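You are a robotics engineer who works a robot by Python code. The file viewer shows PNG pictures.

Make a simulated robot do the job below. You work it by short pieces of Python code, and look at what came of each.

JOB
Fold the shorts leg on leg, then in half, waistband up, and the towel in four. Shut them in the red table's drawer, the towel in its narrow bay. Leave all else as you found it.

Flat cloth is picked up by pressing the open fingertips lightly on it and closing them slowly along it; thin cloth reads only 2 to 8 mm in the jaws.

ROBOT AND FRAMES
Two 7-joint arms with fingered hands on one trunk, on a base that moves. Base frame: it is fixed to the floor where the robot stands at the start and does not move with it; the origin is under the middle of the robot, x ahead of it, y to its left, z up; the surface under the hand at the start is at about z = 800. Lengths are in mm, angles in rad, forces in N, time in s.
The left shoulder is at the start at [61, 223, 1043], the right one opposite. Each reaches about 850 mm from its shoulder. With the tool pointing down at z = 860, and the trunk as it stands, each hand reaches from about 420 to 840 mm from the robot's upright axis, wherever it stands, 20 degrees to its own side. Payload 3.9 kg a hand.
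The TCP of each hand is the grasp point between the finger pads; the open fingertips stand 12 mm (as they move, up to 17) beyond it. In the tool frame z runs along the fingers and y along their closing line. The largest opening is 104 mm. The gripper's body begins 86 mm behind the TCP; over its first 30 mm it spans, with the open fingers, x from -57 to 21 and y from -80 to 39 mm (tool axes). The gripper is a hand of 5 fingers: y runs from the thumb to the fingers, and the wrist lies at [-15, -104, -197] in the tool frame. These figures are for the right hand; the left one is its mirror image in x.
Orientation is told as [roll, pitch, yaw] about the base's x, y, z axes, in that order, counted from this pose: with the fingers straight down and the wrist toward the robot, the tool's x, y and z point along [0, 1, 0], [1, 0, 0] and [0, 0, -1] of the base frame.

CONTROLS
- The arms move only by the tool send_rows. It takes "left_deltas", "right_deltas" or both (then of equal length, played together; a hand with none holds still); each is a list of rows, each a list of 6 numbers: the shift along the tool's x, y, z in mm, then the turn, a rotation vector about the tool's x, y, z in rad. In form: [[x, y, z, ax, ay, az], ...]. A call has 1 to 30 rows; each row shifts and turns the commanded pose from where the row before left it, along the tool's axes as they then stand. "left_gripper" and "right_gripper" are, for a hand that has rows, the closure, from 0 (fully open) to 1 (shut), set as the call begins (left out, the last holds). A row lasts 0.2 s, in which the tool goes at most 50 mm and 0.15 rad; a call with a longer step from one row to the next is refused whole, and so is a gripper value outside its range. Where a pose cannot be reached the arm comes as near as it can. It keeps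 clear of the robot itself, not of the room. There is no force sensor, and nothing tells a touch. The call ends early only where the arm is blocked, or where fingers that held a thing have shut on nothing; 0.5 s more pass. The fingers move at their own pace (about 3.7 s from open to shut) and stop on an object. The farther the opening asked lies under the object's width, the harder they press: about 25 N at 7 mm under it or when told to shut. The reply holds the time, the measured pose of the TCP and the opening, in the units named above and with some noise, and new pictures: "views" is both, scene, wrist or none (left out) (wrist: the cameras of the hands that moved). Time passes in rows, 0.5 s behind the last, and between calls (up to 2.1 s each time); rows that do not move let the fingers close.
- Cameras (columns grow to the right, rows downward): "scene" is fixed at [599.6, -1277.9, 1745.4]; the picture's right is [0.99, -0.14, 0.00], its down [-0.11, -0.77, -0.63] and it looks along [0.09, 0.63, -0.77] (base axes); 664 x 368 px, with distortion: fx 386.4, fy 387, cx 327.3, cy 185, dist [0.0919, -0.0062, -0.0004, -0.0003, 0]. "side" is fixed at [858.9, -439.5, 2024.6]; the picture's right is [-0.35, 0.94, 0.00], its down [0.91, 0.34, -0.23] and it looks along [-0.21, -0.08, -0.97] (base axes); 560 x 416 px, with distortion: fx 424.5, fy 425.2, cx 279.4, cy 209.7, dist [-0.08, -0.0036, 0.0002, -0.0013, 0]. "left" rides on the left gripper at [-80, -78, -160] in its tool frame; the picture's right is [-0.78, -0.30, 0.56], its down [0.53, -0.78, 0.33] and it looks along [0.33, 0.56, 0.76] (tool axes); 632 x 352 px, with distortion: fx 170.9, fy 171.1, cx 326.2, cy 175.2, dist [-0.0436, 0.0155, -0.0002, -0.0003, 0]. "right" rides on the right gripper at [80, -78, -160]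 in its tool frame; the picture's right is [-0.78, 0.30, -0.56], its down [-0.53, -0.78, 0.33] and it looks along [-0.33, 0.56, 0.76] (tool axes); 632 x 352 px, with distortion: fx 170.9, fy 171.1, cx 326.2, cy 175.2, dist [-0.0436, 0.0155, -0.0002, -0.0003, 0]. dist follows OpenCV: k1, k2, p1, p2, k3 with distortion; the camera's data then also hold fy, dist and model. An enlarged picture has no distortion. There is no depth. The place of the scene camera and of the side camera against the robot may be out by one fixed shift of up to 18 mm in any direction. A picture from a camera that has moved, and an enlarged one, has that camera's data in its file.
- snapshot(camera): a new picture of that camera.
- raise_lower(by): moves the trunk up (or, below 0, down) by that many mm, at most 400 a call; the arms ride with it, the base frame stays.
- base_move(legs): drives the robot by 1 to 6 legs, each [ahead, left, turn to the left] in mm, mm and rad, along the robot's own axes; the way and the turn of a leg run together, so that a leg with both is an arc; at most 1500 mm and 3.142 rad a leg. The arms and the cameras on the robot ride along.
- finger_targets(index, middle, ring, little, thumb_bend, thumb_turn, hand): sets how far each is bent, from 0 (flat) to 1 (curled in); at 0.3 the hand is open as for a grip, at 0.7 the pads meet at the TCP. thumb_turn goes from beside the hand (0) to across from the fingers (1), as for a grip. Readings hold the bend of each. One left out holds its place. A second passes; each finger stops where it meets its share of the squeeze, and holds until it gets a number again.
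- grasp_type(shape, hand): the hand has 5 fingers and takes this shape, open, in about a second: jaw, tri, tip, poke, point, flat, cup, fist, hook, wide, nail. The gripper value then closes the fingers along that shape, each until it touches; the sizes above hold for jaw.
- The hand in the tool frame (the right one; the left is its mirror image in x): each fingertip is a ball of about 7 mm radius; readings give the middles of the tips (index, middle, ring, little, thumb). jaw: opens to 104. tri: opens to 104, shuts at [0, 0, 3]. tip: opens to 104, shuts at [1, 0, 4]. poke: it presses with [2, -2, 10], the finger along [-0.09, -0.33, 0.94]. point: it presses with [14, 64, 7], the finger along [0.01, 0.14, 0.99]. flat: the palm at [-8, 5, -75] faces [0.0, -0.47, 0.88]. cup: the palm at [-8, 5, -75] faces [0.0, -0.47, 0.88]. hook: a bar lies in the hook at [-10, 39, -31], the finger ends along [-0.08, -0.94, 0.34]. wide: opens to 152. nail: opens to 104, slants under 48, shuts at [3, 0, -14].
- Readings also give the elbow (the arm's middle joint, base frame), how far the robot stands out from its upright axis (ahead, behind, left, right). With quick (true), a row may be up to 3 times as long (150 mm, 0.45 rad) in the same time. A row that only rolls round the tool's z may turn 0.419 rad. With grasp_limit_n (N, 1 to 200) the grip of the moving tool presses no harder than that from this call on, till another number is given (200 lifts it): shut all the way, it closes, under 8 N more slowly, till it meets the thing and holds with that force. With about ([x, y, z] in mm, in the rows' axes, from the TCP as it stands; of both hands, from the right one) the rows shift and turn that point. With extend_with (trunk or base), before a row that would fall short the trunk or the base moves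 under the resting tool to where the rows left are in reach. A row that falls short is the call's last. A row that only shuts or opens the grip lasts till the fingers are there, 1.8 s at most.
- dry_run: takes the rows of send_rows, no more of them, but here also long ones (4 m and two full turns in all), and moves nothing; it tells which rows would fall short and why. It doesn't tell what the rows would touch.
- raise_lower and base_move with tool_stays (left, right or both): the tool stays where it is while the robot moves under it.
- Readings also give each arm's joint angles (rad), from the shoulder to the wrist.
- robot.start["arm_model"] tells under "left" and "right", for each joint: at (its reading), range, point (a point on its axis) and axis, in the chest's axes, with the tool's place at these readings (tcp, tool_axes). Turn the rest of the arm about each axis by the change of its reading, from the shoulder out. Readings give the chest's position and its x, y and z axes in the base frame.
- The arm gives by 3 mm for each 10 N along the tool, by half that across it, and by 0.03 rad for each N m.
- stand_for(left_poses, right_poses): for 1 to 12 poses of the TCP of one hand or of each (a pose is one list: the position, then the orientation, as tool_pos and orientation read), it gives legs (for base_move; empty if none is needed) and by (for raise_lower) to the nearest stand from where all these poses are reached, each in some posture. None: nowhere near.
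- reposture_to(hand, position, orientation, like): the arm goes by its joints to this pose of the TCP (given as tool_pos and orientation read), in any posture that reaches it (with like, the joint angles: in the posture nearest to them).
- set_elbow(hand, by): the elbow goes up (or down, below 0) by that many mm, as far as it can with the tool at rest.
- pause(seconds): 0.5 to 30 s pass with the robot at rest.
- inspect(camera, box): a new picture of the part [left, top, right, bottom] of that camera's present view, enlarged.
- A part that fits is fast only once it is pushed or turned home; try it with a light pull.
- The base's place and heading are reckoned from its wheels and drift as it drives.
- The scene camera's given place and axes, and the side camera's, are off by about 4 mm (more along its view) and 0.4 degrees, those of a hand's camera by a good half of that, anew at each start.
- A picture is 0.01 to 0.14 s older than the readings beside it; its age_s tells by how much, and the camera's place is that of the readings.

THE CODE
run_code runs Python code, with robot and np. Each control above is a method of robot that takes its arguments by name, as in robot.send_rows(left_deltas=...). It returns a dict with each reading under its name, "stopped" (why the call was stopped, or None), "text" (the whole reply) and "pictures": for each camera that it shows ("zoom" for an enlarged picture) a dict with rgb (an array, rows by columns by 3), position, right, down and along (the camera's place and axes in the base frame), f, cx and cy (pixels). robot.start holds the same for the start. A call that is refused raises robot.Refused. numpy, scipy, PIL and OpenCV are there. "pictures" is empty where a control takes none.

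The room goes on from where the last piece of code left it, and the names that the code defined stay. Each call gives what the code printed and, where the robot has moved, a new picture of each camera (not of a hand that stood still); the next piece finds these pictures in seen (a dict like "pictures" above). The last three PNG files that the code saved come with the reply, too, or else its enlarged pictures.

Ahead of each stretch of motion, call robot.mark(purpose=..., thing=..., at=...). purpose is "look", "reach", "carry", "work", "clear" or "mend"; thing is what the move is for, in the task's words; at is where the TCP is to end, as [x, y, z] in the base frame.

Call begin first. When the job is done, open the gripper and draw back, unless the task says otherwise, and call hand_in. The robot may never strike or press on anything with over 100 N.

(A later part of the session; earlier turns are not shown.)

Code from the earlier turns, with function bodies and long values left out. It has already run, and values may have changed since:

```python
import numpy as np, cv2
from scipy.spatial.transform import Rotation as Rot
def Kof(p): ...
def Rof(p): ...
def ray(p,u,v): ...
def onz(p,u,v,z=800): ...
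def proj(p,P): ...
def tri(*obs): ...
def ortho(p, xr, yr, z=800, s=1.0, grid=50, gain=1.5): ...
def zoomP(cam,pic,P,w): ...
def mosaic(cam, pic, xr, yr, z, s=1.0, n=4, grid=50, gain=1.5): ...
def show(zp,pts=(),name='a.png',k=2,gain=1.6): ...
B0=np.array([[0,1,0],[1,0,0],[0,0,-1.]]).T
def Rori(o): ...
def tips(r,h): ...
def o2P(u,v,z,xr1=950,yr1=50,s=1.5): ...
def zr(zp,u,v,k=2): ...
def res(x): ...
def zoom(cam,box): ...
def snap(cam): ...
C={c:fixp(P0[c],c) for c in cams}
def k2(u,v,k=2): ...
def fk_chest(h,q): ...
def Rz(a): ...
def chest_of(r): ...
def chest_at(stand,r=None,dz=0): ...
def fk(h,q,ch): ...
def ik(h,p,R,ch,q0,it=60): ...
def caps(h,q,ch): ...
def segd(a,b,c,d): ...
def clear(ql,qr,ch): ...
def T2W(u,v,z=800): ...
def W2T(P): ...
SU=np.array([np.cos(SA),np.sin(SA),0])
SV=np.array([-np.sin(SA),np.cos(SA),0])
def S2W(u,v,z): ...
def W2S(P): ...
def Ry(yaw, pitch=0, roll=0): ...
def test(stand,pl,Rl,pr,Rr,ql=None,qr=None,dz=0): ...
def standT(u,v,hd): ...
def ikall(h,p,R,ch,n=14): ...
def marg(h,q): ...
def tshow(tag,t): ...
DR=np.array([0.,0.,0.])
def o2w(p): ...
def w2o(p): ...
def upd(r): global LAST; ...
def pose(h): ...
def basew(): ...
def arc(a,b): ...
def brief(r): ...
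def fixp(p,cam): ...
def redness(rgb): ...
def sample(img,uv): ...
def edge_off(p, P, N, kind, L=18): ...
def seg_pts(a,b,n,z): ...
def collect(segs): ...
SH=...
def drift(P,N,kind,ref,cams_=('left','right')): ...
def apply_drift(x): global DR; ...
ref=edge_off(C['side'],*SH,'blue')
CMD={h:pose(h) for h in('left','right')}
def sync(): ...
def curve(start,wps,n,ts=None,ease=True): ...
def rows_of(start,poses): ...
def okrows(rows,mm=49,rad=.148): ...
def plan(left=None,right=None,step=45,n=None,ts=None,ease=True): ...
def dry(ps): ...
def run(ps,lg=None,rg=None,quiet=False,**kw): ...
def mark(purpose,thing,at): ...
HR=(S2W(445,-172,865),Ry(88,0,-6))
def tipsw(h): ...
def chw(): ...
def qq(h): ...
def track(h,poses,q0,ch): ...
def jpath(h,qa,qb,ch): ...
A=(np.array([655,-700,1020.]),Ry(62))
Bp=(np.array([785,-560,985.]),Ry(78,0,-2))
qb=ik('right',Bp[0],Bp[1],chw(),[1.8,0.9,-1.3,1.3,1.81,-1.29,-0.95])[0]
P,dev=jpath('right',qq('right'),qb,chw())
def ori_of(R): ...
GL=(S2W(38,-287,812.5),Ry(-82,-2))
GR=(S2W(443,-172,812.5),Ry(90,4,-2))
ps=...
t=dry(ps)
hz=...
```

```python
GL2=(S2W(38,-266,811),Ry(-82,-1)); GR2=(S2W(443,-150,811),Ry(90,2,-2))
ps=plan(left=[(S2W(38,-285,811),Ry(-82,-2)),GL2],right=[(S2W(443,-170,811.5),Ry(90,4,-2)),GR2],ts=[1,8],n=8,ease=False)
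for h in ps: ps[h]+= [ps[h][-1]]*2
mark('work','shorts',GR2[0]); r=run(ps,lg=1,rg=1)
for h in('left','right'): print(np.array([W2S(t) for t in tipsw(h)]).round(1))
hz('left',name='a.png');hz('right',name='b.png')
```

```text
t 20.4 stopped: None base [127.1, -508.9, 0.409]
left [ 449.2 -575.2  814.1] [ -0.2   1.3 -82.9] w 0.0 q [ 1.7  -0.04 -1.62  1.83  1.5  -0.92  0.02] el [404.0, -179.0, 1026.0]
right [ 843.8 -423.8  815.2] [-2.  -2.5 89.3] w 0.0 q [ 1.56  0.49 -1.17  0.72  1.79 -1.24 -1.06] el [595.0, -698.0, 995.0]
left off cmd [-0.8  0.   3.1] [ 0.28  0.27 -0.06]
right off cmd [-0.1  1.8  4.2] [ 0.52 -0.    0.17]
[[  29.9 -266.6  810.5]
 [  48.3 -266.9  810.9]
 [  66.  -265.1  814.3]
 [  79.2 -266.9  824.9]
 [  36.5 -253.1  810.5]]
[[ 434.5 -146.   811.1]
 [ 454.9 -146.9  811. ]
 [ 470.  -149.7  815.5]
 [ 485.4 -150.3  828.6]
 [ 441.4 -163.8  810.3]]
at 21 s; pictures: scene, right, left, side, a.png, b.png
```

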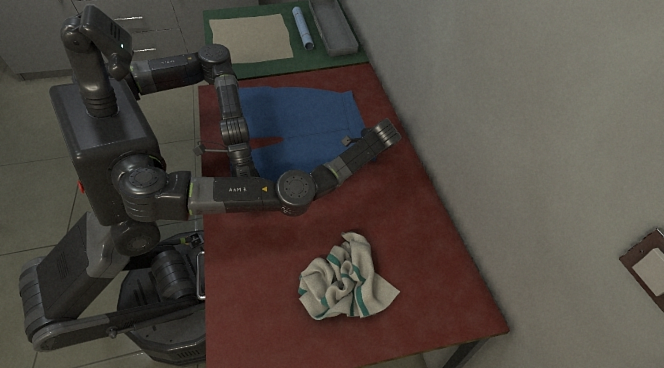

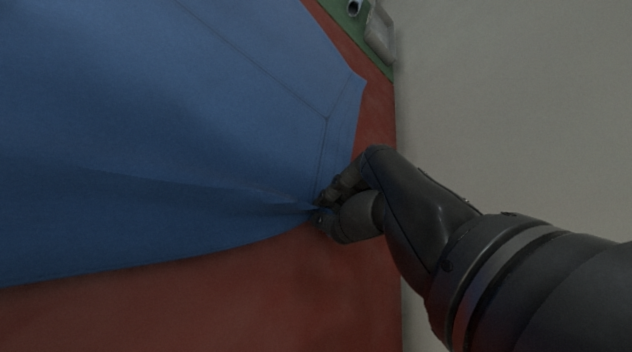

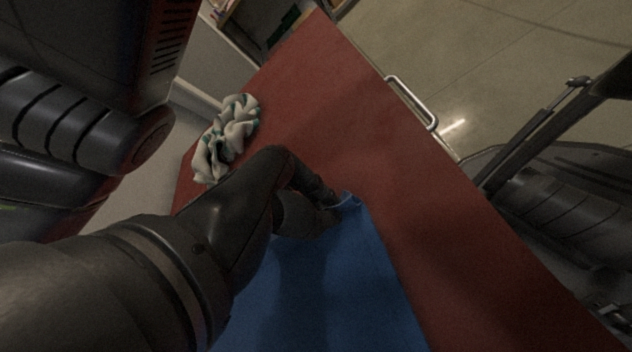

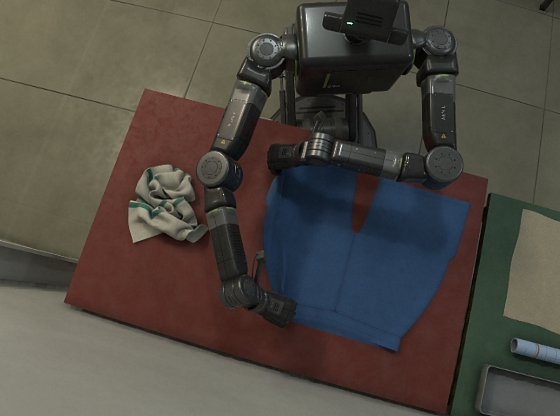

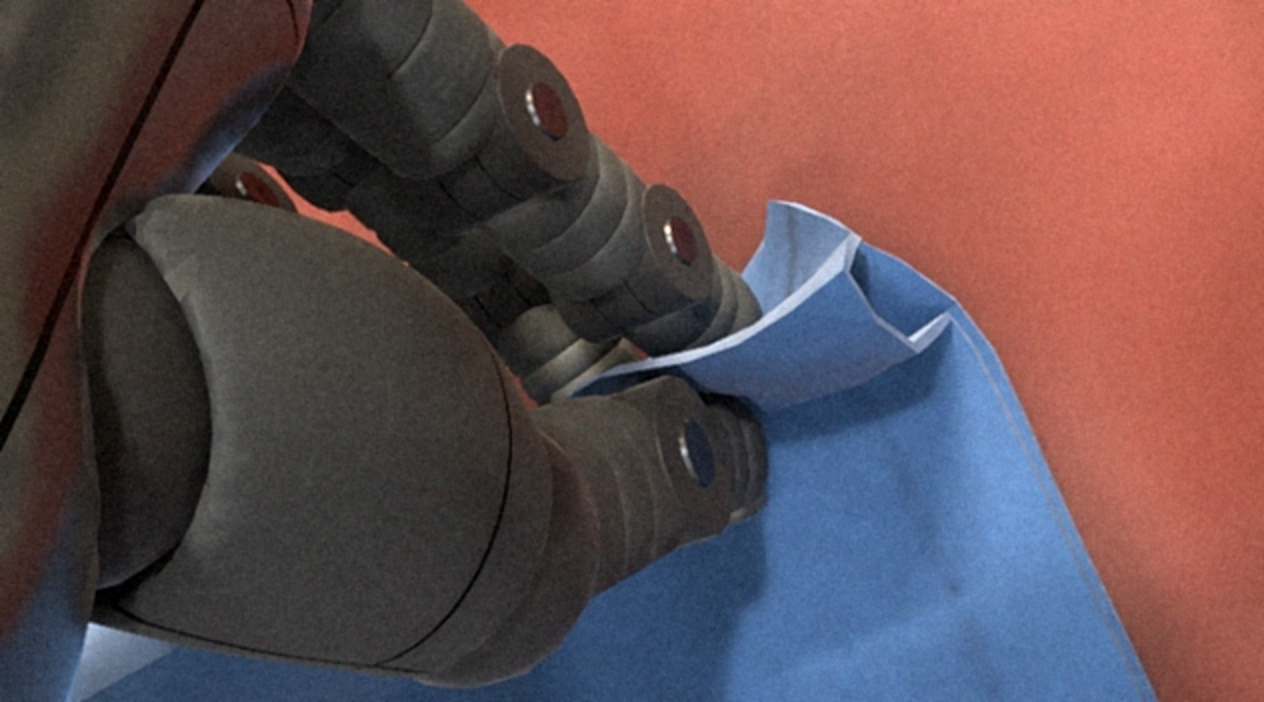

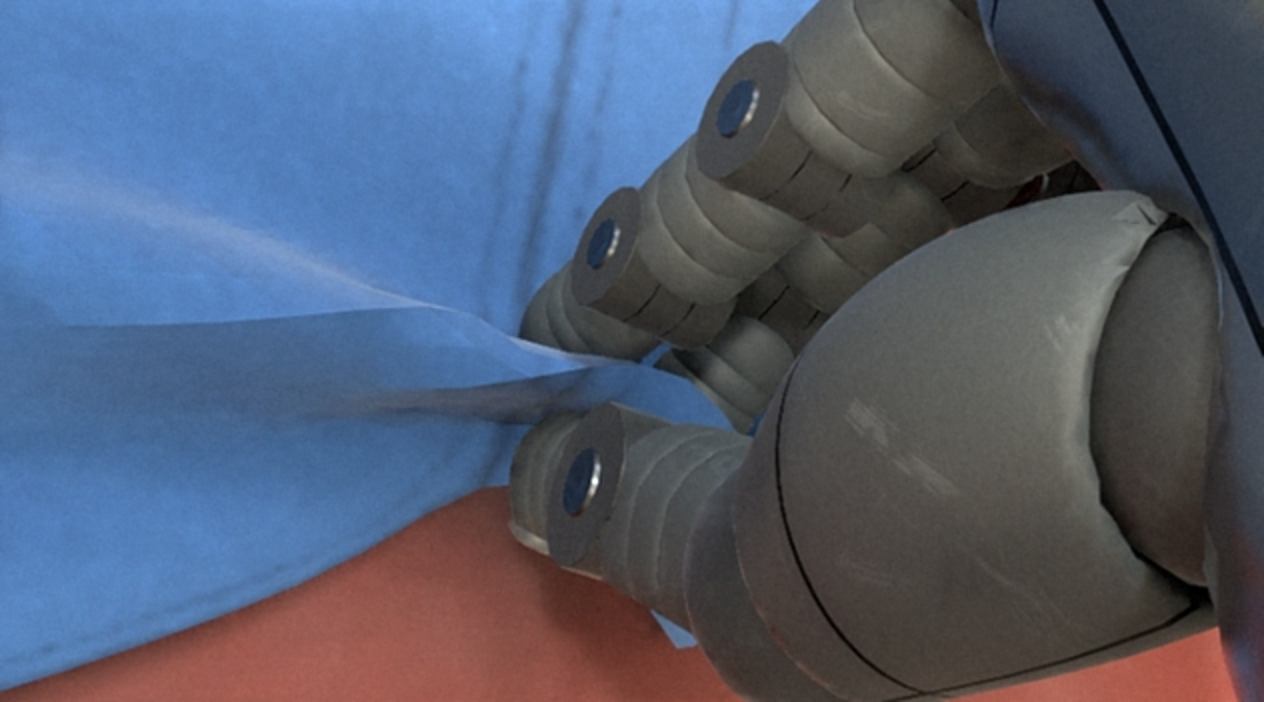

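```python
L1=(S2W(40,-90,1005),Ry(-83,5)); R1=(S2W(441,-90,895),Ry(88,-3,-5))
ps=plan(left=[(S2W(38,-240,885),Ry(-82,0)),(S2W(39,-170,968),Ry(-82,3)),L1],right=[(S2W(443,-138,850),Ry(90,0,-2)),(S2W(442,-113,880),Ry(89,-1,-3)),R1],ts=[1,2.2,3.2],n=12)
t=dry(ps)
if 'every row' in t:
    mark('work','shorts',L1[0]); r=run(ps)
```

```text
12 rows: every row is in reach
left fingertips at the last pose, as now bent (base frame): [[438.0, -407.0, 1002.0], [456.0, -406.0, 1002.0], [473.0, -401.0, 1006.0], [487.0, -400.0, 1018.0], [444.0, -393.0, 1001.0]]
right fingertips at the last pose, as now bent (base frame): [[840.0, -374.0, 891.0], [859.0, -375.0, 892.0], [873.0, -376.0, 897.0], [888.0, -374.0, 911.0], [846.0, -389.0, 892.0]]
t 24.7 stopped: None base [127.1, -508.9, 0.409]
left [ 436.2 -400.6 1005.9] [  0.1  -4.6 -83.9] w 0.0 q [ 1.84  0.48 -1.16  1.97  2.05 -1.26 -0.31] el [312.0, -38.0, 1078.0]
right [ 837.  -365.8  895.4] [-4.8  2.8 87. ] w 0.0 q [ 1.74  0.34 -1.22  0.66  1.67 -1.31 -0.87] el [596.0, -646.0, 1046.0]
left off cmd [-1.1 -0.9  0.9] [ 0.43 -0.06 -0.03]
right off cmd [0.2 0.2 0.4] [ 0.2   0.18 -0.19]
at 25 s; pictures: scene, right, left, side
```

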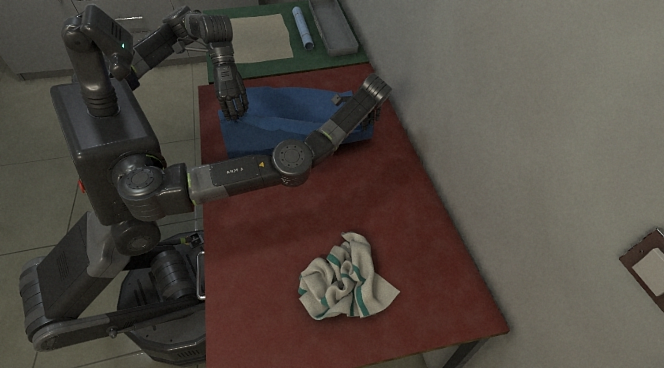

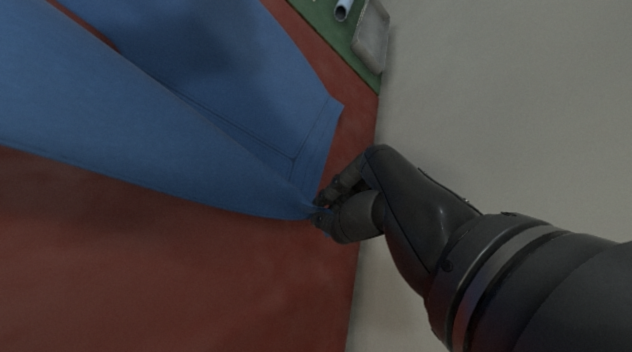

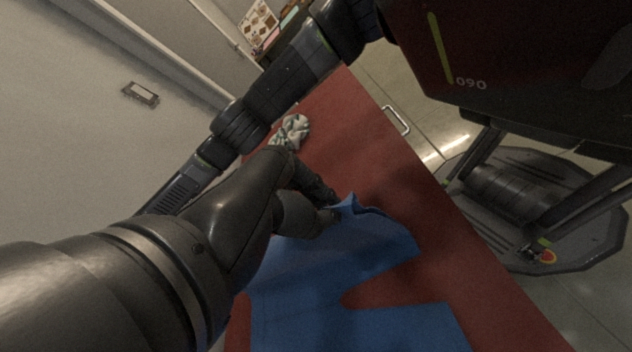

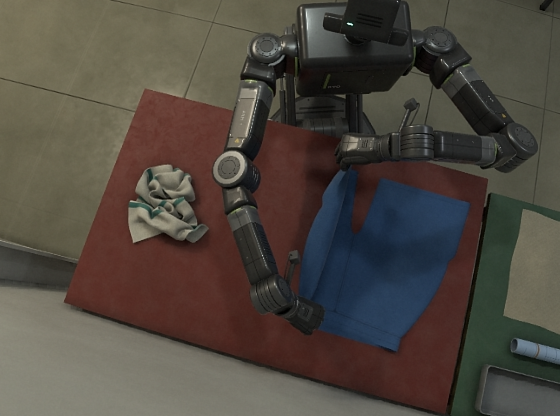

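```python
def bmove(tgt,**kw):
    b0=basew(); r=upd(robot.base_move(legs=[arc(b0,tgt)],**kw)); b1=basew()
    if not kw.get('tool_stays'):
        D=Rz(b1[2]-b0[2])
        for h in CMD: CMD[h]=(D@(CMD[h][0]-[b0[0],b0[1],0])+[b1[0],b1[1],0],D@CMD[h][1])
    brief(r); print('base T',W2T([b1[0],b1[1],0]),np.degrees(b1[2])); return r
def redrift(x):
    D0=DR.copy(); old={h:(w2o(CMD[h][0]),Rz(-DR[2])@CMD[h][1]) for h in CMD}
    apply_drift(x)
    for h in CMD: CMD[h]=(o2w(old[h][0]),Rz(DR[2])@old[h][1])
b=basew(); d=175*SV+4*SU
mark('work','shorts',CMD['left'][0]+d)
r=bmove([b[0]+d[0],b[1]+d[1],b[2]])
for h in CMD: print(h,W2S(pose(h)[0]),W2S(CMD[h][0]))
```

```text
t 27.2 stopped: None base [121.7, -333.3, 0.405]
left [ 428.  -230.3 1005.7] [ -0.1  -4.9 -84.2] w 0.0 q [ 1.83  0.48 -1.15  1.97  2.05 -1.26 -0.31] el [307.0, 134.0, 1076.0]
right [ 828.6 -197.   895. ] [-5.1  3.  86.9] w 0.0 q [ 1.73  0.34 -1.22  0.67  1.66 -1.3  -0.86] el [589.0, -477.0, 1046.0]
base T [-187.65 -356.87    0.  ] 24.04750531332901
left [  45.01   79.59 1005.7 ] [  47.12   84.25 1005.  ]
right [447.05  79.11 895.  ] [448.12  82.65 895.  ]
at 27 s; pictures: scene, right, left, side
```

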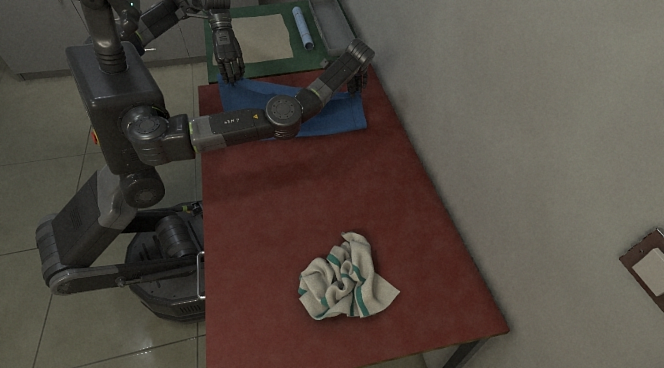

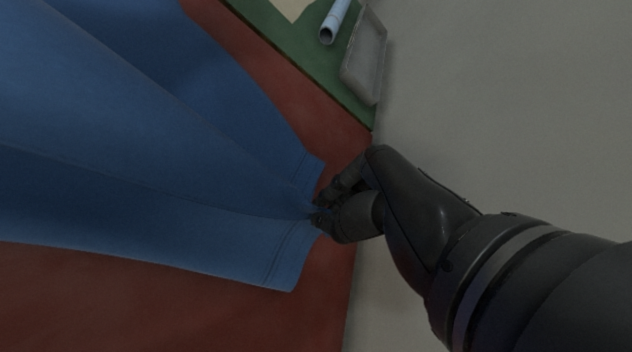

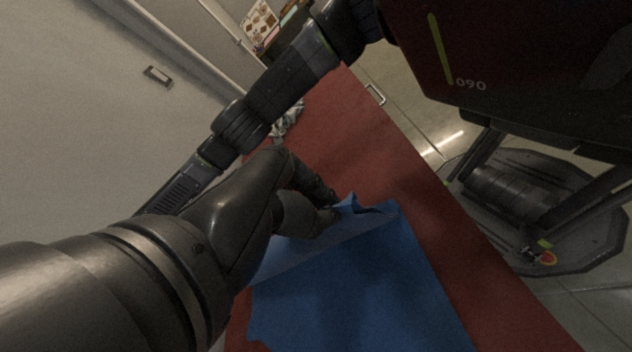

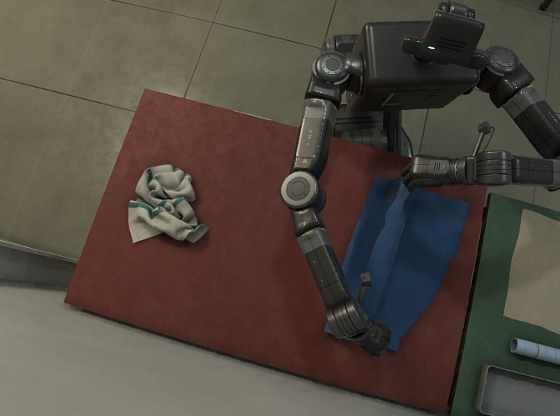

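```python
c00,c01,c11,c10=T2W(0,0),T2W(0,-1118),T2W(699,-1118),T2W(699,0)
TE=collect([(c00,c01,30,801),(c01,c11,14,801),(c11,c10,26,801),(c10,c00,16,801)])
refT=edge_off(C['side'],*TE,'any'); print(refT.round(1))
print(edge_off(C['scene'],*TE,'any').round(1))
for c in('left','right'): print(c,edge_off(C[c],*TE,'any').round(1))
now=snap('side'); print((edge_off(now,*SH,'blue')-ref).round(1))
mosaic('side',now,(300,950),(-500,100),806,s=1.5,n=3).save('a.png')
```

```text
[-3.5 -2.6 -3.5 -3.6 -3.  -1.2 -0.6  0.  -1.5  0.3  0.8  nan  nan  nan  nan  0.6 -0.1  0.4  0.4  1.   1.7  1.6  1.3  0.8  0.6  0.5  0.8  1.1  0.4  1.3  0.6
  0.2  0.2  1.   0.1 -0.6  0.  -0.6 -0.3  0.3 -1.  -0.3 -1.  -1.5 -1.6 -1.8 -1.6 -1.1 -0.8 -0.9 -0.7 -0.1 -1.4 -1.  -0.4 -0.3  0.5  0.  -0.8  0.1 -0.6 -0.3
  0.3 -1.2 -0.5 -0.7 -0.5  0.1  0.  -0.5 -6.9 -5.8 -5.4 -6.4 -5.4 -4.5 -4.5 -4.4 -2.7 -2.8 -3.8  nan  nan  nan  5.2  nan]
[  nan   nan   nan   nan  -0.8   0.1  -0.2  -0.3  -1.2  -1.2  -0.8  -2.   -0.7  -0.6  -0.9  -1.8  -2.2  -2.8  -2.6  -2.   -1.1  -1.1  -1.1   0.5  -0.3   0.3
   0.5  -0.1   0.6  -0.2   nan   nan   nan   nan   nan   nan   nan   nan  -0.1  -0.4   0.    0.8  -0.2  -0.1  -0.4  -0.6  -0.1   1.2  -0.1  -0.9  -0.4  -0.5
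  -0.7   0.2   0.   -0.6   1.1  -0.3   0.4   0.4  -0.8  -0.5   0.5   0.1   0.2  -0.2  -0.2   0.8   0.6  -0.8  -6.   -7.9  -7.2  -6.9  -7.8  -8.2  -5.9  -7.7
  -5.3  -7.2  -9.2  -7.3  -6.6  -8.9 -11.2   nan]
left [ nan  nan  nan  nan  nan  nan  nan  nan  nan  nan  nan  nan  nan  nan  nan  nan  nan  nan  nan  nan  nan  nan  nan  nan  nan  nan  nan  nan  nan  nan  nan
  nan  nan  nan  nan  nan  nan  nan  nan  nan  nan  nan  nan  nan  nan  nan  nan  nan  nan  nan  nan  nan  nan  nan  nan  nan -2.5 -1.9 -2.3 -3.3 -2.6 -2.4
 -1.4 -2.6 -2.9 -2.6 -3.1 -1.6 -0.9 -1.4 -5.7 -0.2  nan  nan  nan -7.1 -8.2 -6.5 -7.4 -6.3 -3.2  nan  nan -6.2 -6.7 -4.3]
right [ nan  nan  nan  nan  nan  0.4  0.2  0.1  1.1  1.3  1.9  1.5  1.8  1.9  2.2  2.5  2.4  2.2  1.7  1.8  1.8  2.1  2.1  2.   1.7  1.8  2.4  1.8  2.2  2.2  nan
  nan  nan  nan  nan  nan  nan  nan  nan  nan  nan  nan  nan  nan -0.5 -0.9 -0.4  0.7  0.1 -0.3 -0.7  0.6 -0.8 -0.6 -0.8 -0.1  0.1  0.4 -0.2  0.3 -0.  -0.7
  0.5 -0.8 -0.2 -0.8 -0.2 -0.5  0.1 -1.2  nan  nan  nan  nan  nan  nan  nan  nan  nan  nan  nan  nan  nan  nan  nan  nan]
[ nan  nan  nan  nan  nan  nan  nan  nan  0.5  nan  nan  nan  nan -4.  -4.6 -5.2  nan  nan  nan  nan  nan  nan  nan  nan  nan  nan  nan  nan  nan  nan  nan
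  nan -1.1 -1.5 -1.   nan -3.1  nan  nan  nan  nan  nan  nan  nan  nan  nan  nan  nan  nan -4.1 -4.6 -4.7 -4.7]
at 27 s; pictures: a.png
```

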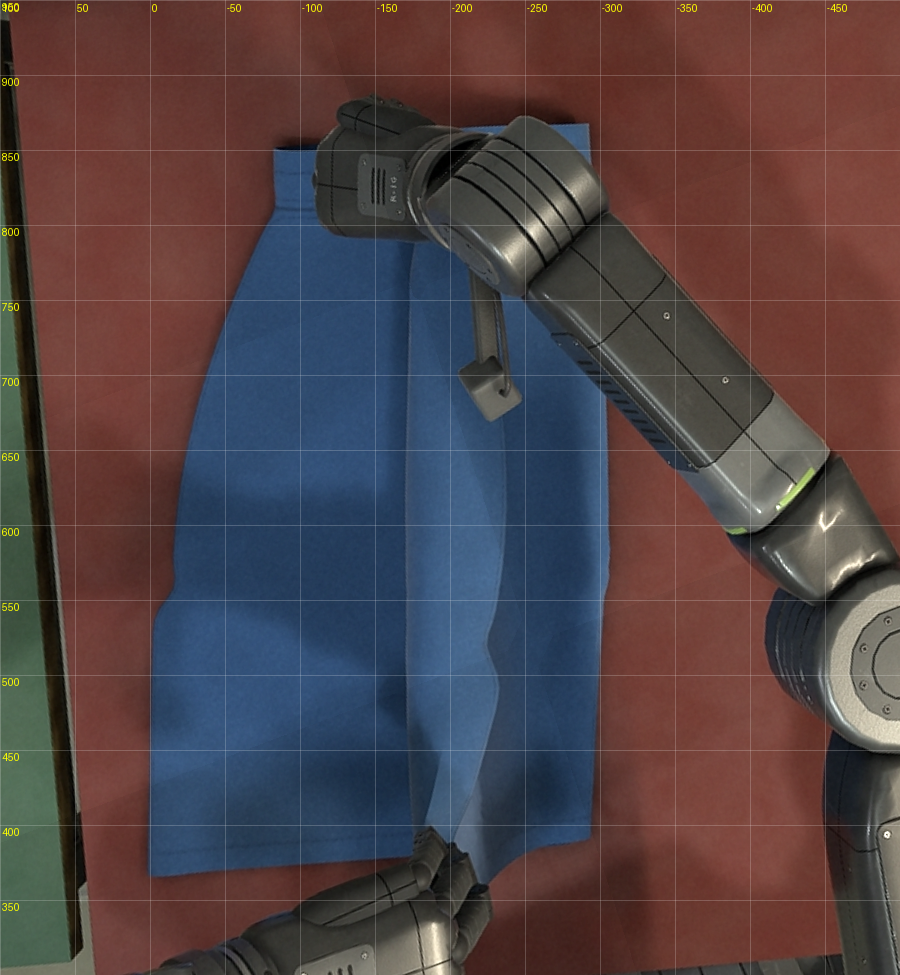

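```python
refT=np.r_[np.full(30,1.0),np.full(14,0.),np.full(26,-1.0),np.full(16,-6.5)]
CEN=(620,-150)
refS=edge_off(now,*SH,'blue')
Pall=np.r_[TE[0],SH[0]];Nall=np.r_[TE[1],SH[1]]
dx=drift(Pall,Nall,'any',np.r_[refT,refS])
```

```text
left 28 [-2.4 -4.  -3.5 -2.9 -3.  -3.6 -2.1 -2.9 -1.1 -2.  -1.  -2.5 -2.7 -2.  -2.3 -1.3 -2.5 -2.1 -2.4 -2.2 -2.5 -3.2 -2.1 -2.2  2.8  7.4 -0.2  2.3]
right 18 [ 2.6  2.5  2.6  1.7  0.7 -0.9 -2.2 -2.1 -1.8 -1.8 -2.2 -2.1 -1.  -1.5  1.4  1.   1.1  1.3]
shift at (620, -150) [ 2.61 -1.8 ] turn deg -0.035114443182242334 rms 0.8647052933459562
at 27 s; pictures: none, as the robot has not moved
```

```python
redrift(dx); sync()
L2=(S2W(40,252,833),Ry(-86,20)); R2=(S2W(441,137,833),Ry(84,-14,-14))
ps=plan(left=[(S2W(42,175,962),Ry(-85,10)),(S2W(40,238,885),Ry(-86,16)),L2],right=[(S2W(445,108,880),Ry(86,-7,-9)),(S2W(442,130,855),Ry(85,-11,-12)),R2],ts=[1,2.1,3.1],n=11)
t=dry(ps)
if 'every row' in t:
    mark('work','shorts',L2[0]); r=run(ps)
    mosaic('side',snap('side'),(300,950),(-500,100),812,s=1.5,n=3).save('a.png')
```

```text
11 rows: every row is in reach
left fingertips at the last pose, as now bent (base frame): [[413.0, -64.0, 830.0], [431.0, -64.0, 830.0], [448.0, -58.0, 833.0], [461.0, -55.0, 845.0], [419.0, -52.0, 826.0]]
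right fingertips at the last pose, as now bent (base frame): [[822.0, -145.0, 828.0], [841.0, -149.0, 833.0], [854.0, -149.0, 839.0], [867.0, -144.0, 854.0], [827.0, -161.0, 833.0]]
t 29.9 stopped: None base [121.7, -333.3, 0.405]
left [408.3 -58.2 832.5] [ -0.1 -20.1 -86.9] w 0.0 q [ 1.21  0.99 -1.07  1.89  2.22 -1.27 -1.21] el [139.0, 204.0, 952.0]
right [ 817.1 -138.6  833.4] [-14.2  14.   83.2] w 0.0 q [ 1.7   0.16 -1.36  0.63  1.44 -1.19 -0.7 ] el [575.0, -416.0, 1031.0]
left off cmd [-0.2  0.7 -0.5] [-0.12  0.1  -0.15]
right off cmd [-0.6  1.2  0.4] [-0.   -0.2   0.05]
at 30 s; pictures: scene, right, left, side, a.png
```

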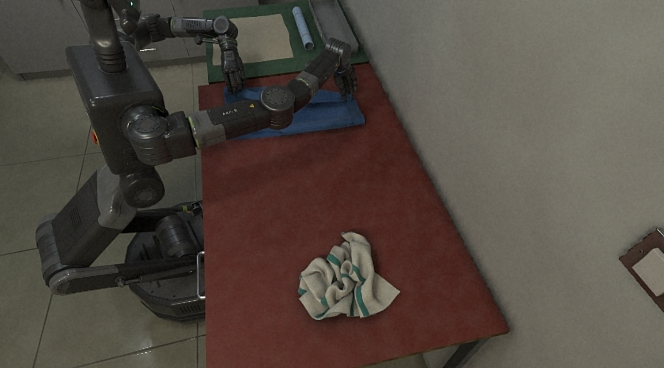

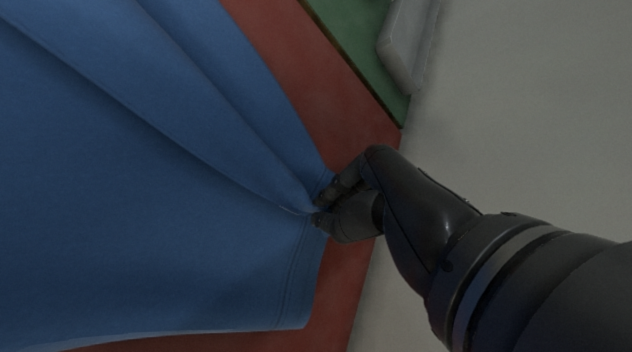

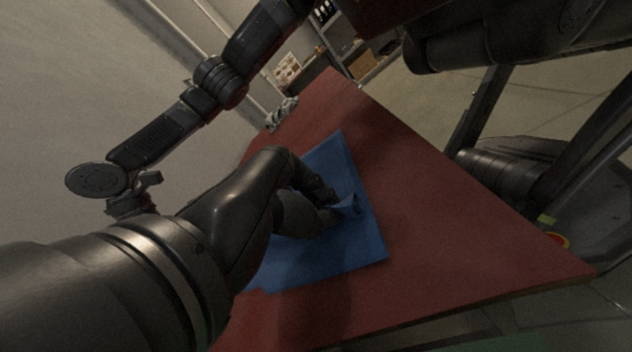

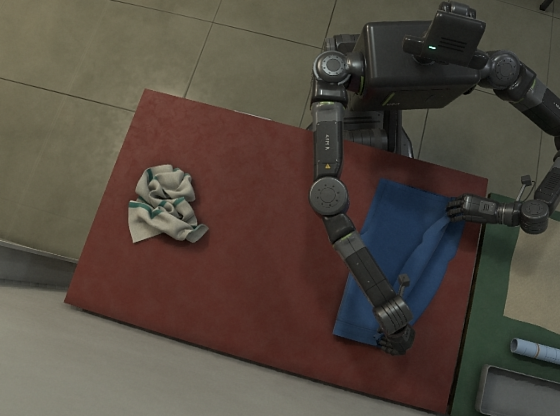

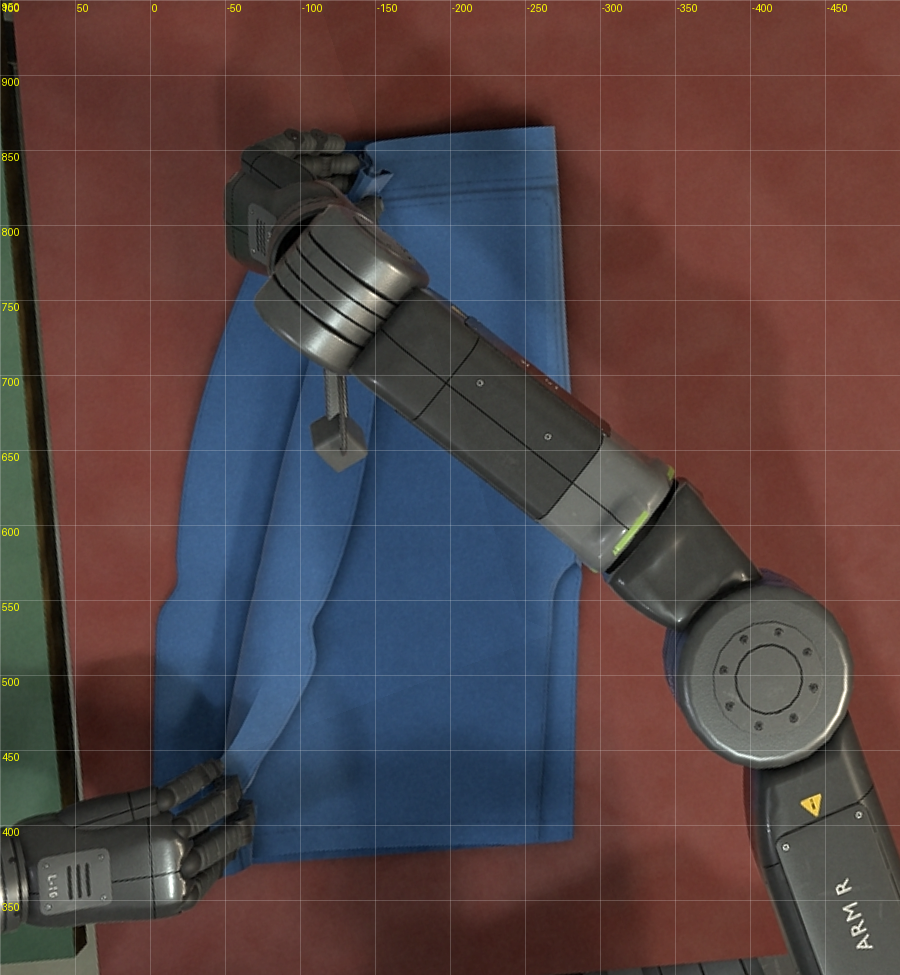

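```python
L3=(S2W(39,233,832),Ry(-86,20)); R3=(S2W(440,122,832),Ry(84,-14,-14))
ps=plan(left=[(S2W(40,222,880),Ry(-86,20)),(S2W(39,195,900),Ry(-86,20)),(S2W(39,220,865),Ry(-86,20)),L3],right=[(S2W(441,112,858),Ry(84,-14,-14)),(S2W(440,90,868),Ry(84,-14,-14)),(S2W(440,112,850),Ry(84,-14,-14)),R3],ts=[1,2,3,4],n=10)
mark('mend','shorts',L3[0]); r=run(ps)
mosaic('side',snap('side'),(300,950),(-500,100),812,s=1.5,n=3).save('a.png')
```

```text
t 32.9 stopped: None base [121.7, -333.3, 0.405]
left [408.4 -76.7 831.9] [ -0.1 -20.1 -86.9] w 0.0 q [ 1.2   0.97 -1.07  1.93  2.19 -1.23 -1.16] el [145.0, 202.0, 948.0]
right [ 817.4 -153.6  832.1] [-14.1  14.   83.2] w 0.0 q [ 1.69  0.22 -1.38  0.72  1.44 -1.19 -0.67] el [581.0, -436.0, 1029.0]
left off cmd [-0.7  1.3 -0.1] [-0.12  0.1  -0.15]
right off cmd [-0.6  1.2  0.1] [ 0.01 -0.09  0.02]
at 33 s; pictures: scene, right, left, side, a.png
```

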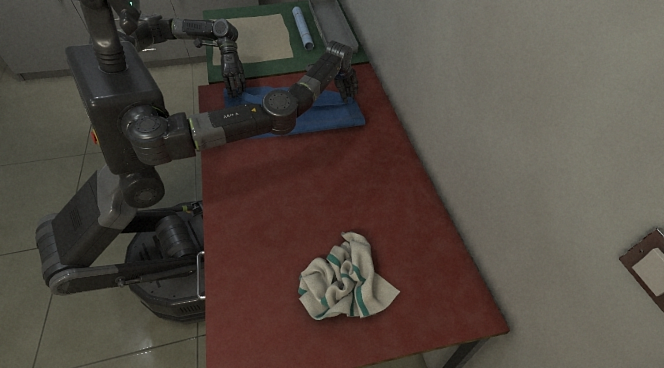

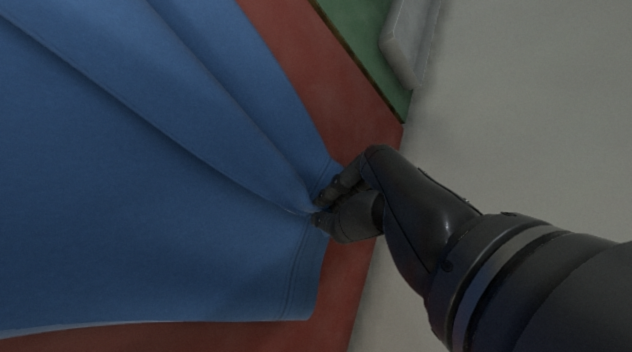

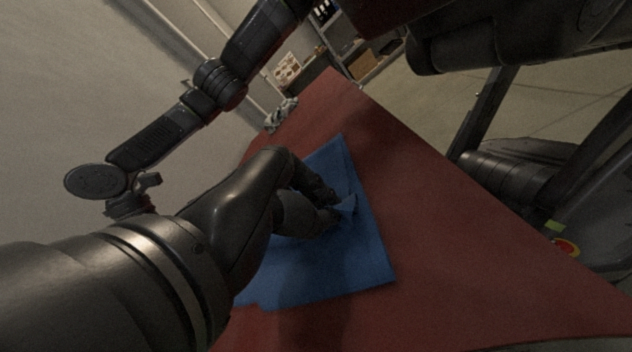

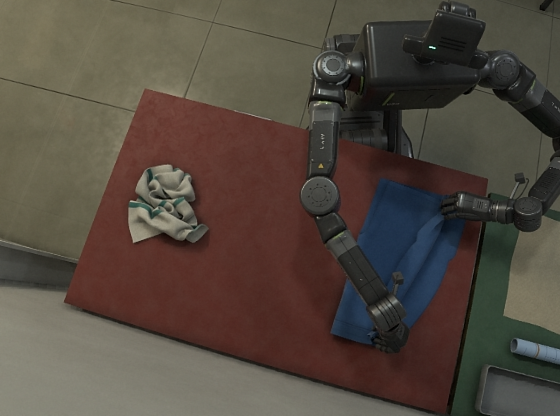

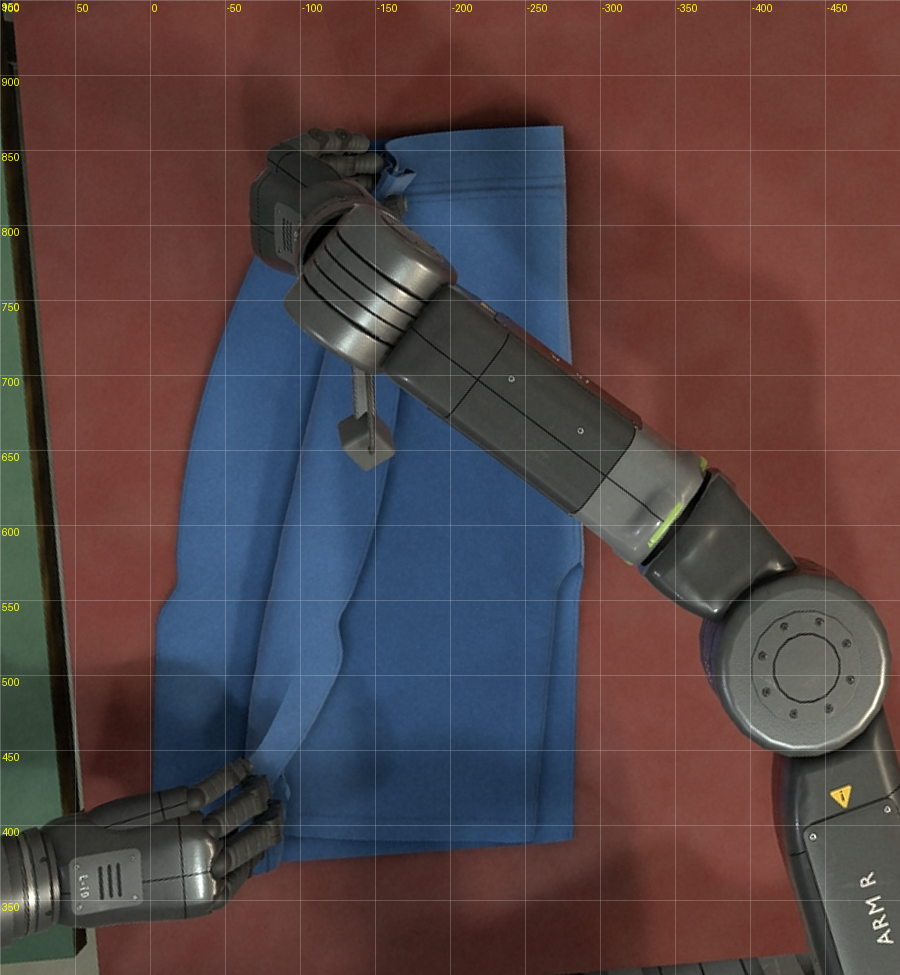

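```python
def Lp(v,z,p): return (S2W(39,v,z),Ry(-85,p))
def Rp(v,z,p): return (S2W(440,v,z),Ry(85,-p*.7,-4-p*.5))
ps=plan(left=[Lp(190,925,14),Lp(110,995,8),Lp(22,1024,4)],right=[Rp(100,875,14),Rp(60,908,8),Rp(10,925,4)],ts=[1,2,3],n=9)
mark('mend','shorts',Lp(22,1024,4)[0]); r=run(ps,quiet=True)
print(r['stopped'])
mosaic('side',snap('side'),(300,950),(-500,100),812,s=1.5,n=3).save('a.png')
p=snap('scene'); show(zoomP('scene',p,S2W(200,50,880),220),[],'b.png',gain=2)
hz('left',w=260,name='c.png')
```

```text
None
at 37 s; pictures: scene, right, left, side, a.png, b.png, c.png
```

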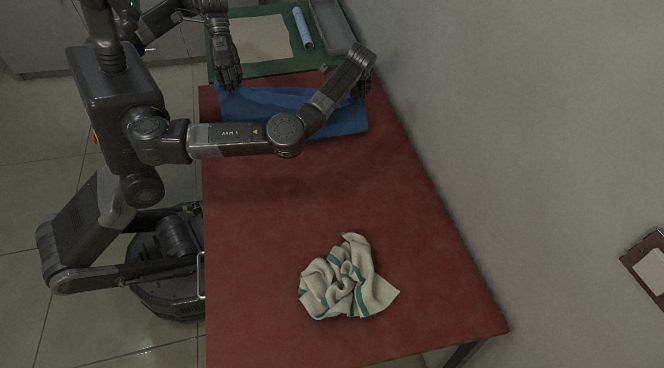

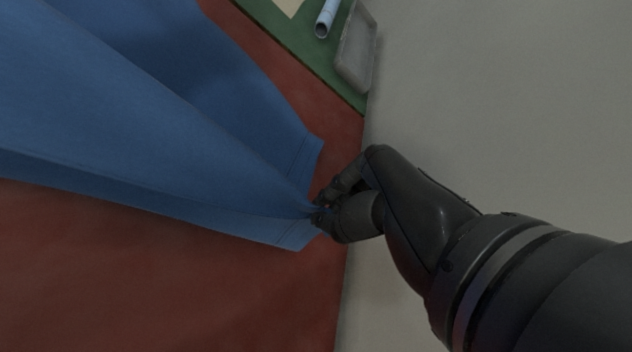

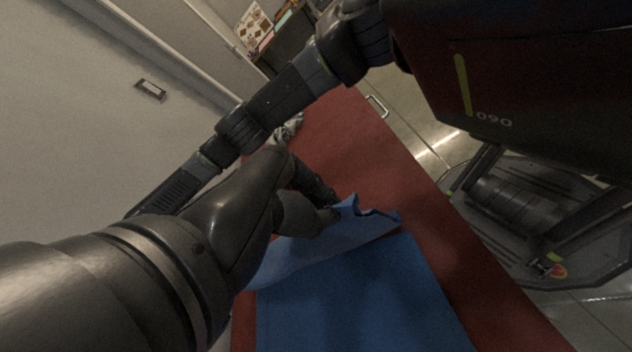

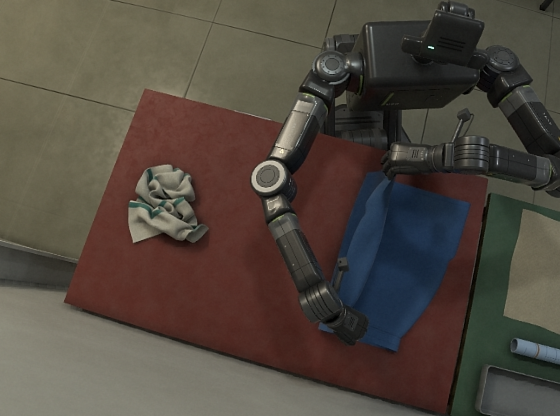

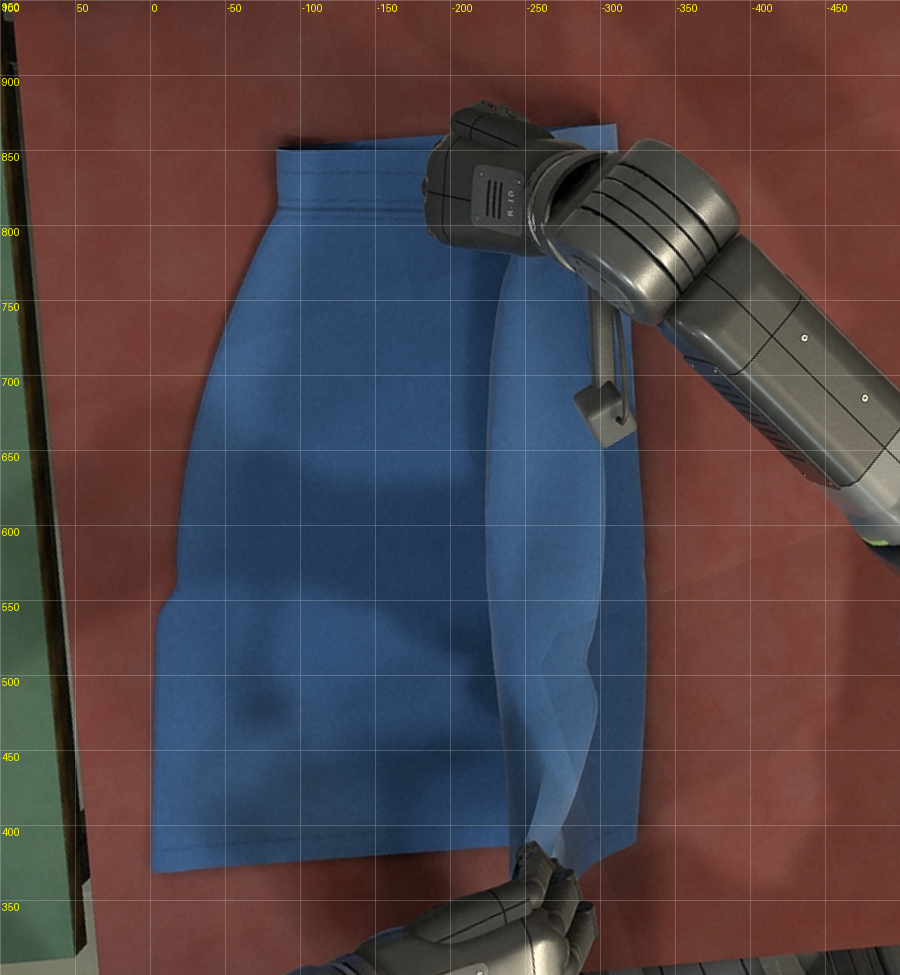

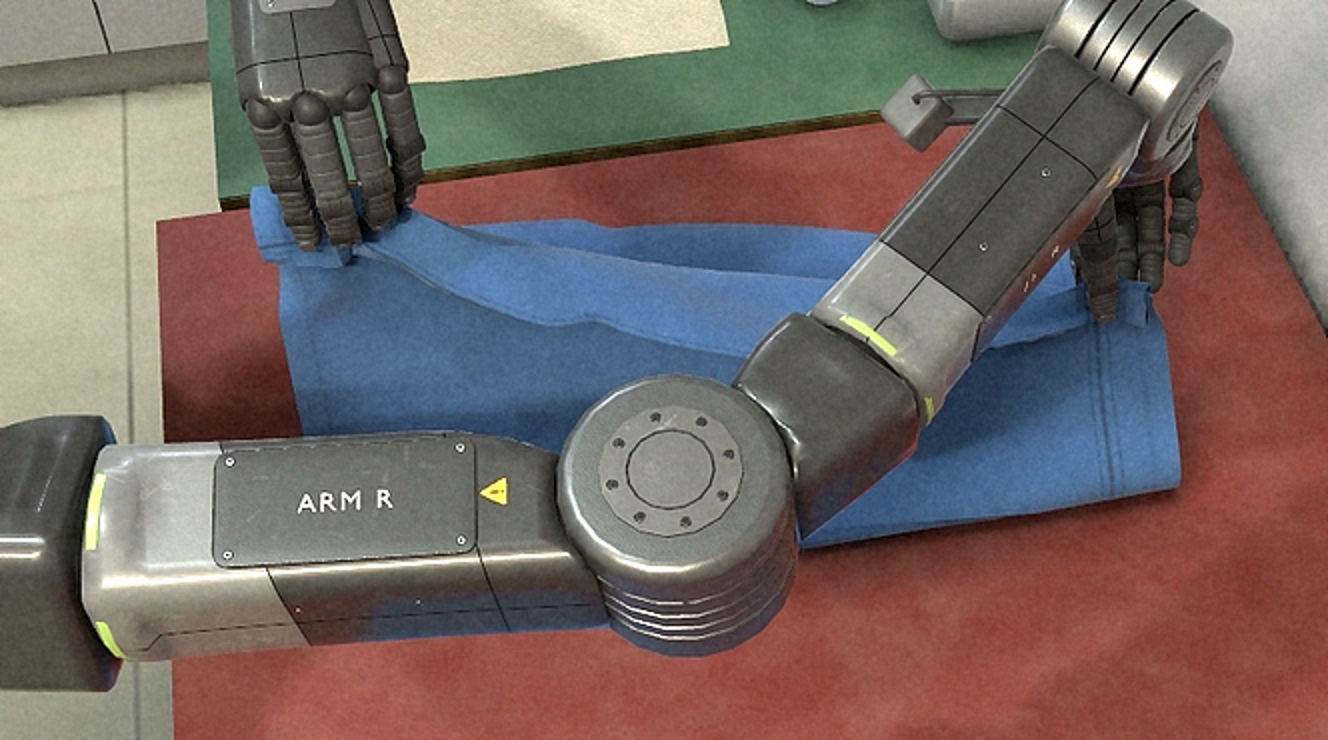

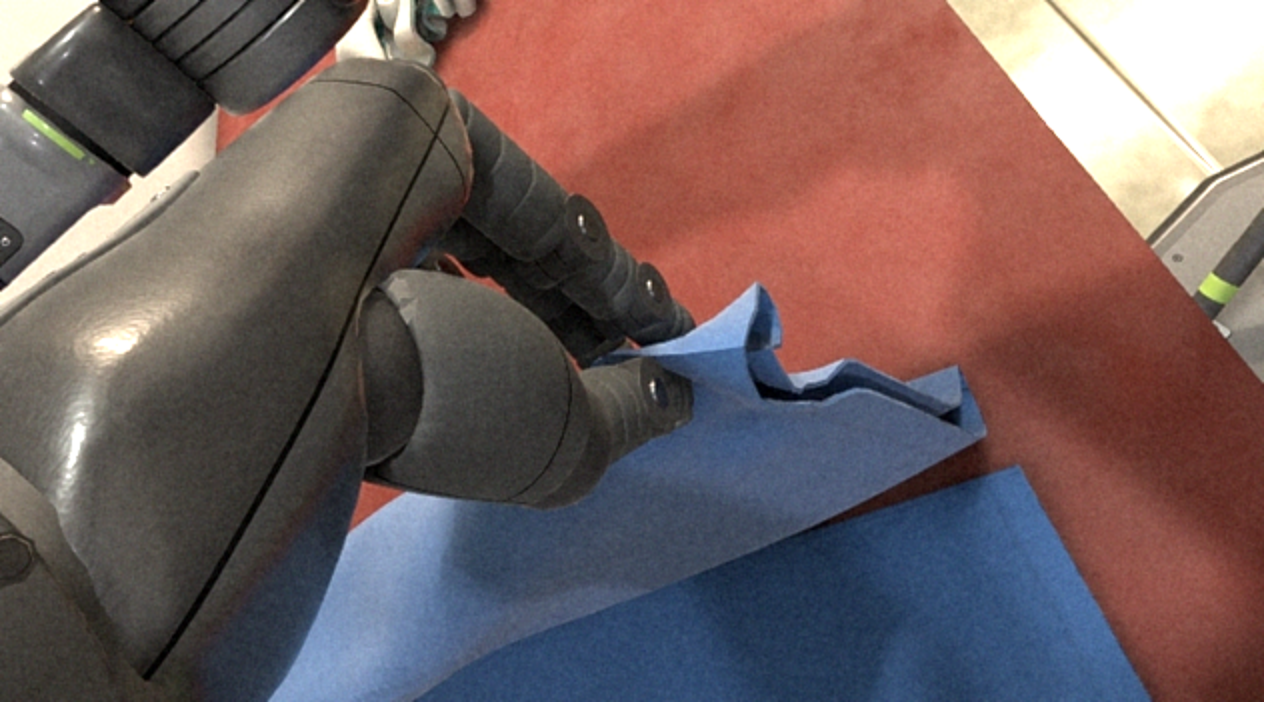

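```python
L3=(S2W(37,229,832),Ry(-86,22)); R3=(S2W(440,125,832),Ry(84,-15,-14))
ps=plan(left=[Lp(110,988,9),Lp(188,917,16),L3],right=[Rp(62,905,9),Rp(105,872,16),R3],ts=[1,2,3],n=11)
mark('work','shorts',L3[0]); r=run(ps)
mosaic('side',snap('side'),(300,950),(-500,100),812,s=1.5,n=3).save('a.png')
```

```text
t 40.7 stopped: None base [121.7, -333.3, 0.405]
left [407.2 -81.2 831.6] [  0.1 -21.9 -86.7] w 0.0 q [ 1.19  0.98 -1.08  1.93  2.22 -1.21 -1.18] el [142.0, 202.0, 946.0]
right [ 817.3 -150.8  832.2] [-14.1  15.1  83.2] w 0.0 q [ 1.7   0.19 -1.37  0.68  1.43 -1.21 -0.69] el [579.0, -426.0, 1029.0]
left off cmd [-0.2  0.9 -0.4] [ 0.12 -0.1   0.16]
right off cmd [-0.4  1.   0.2] [-0.13 -0.08  0.03]
at 41 s; pictures: scene, right, left, side, a.png
```

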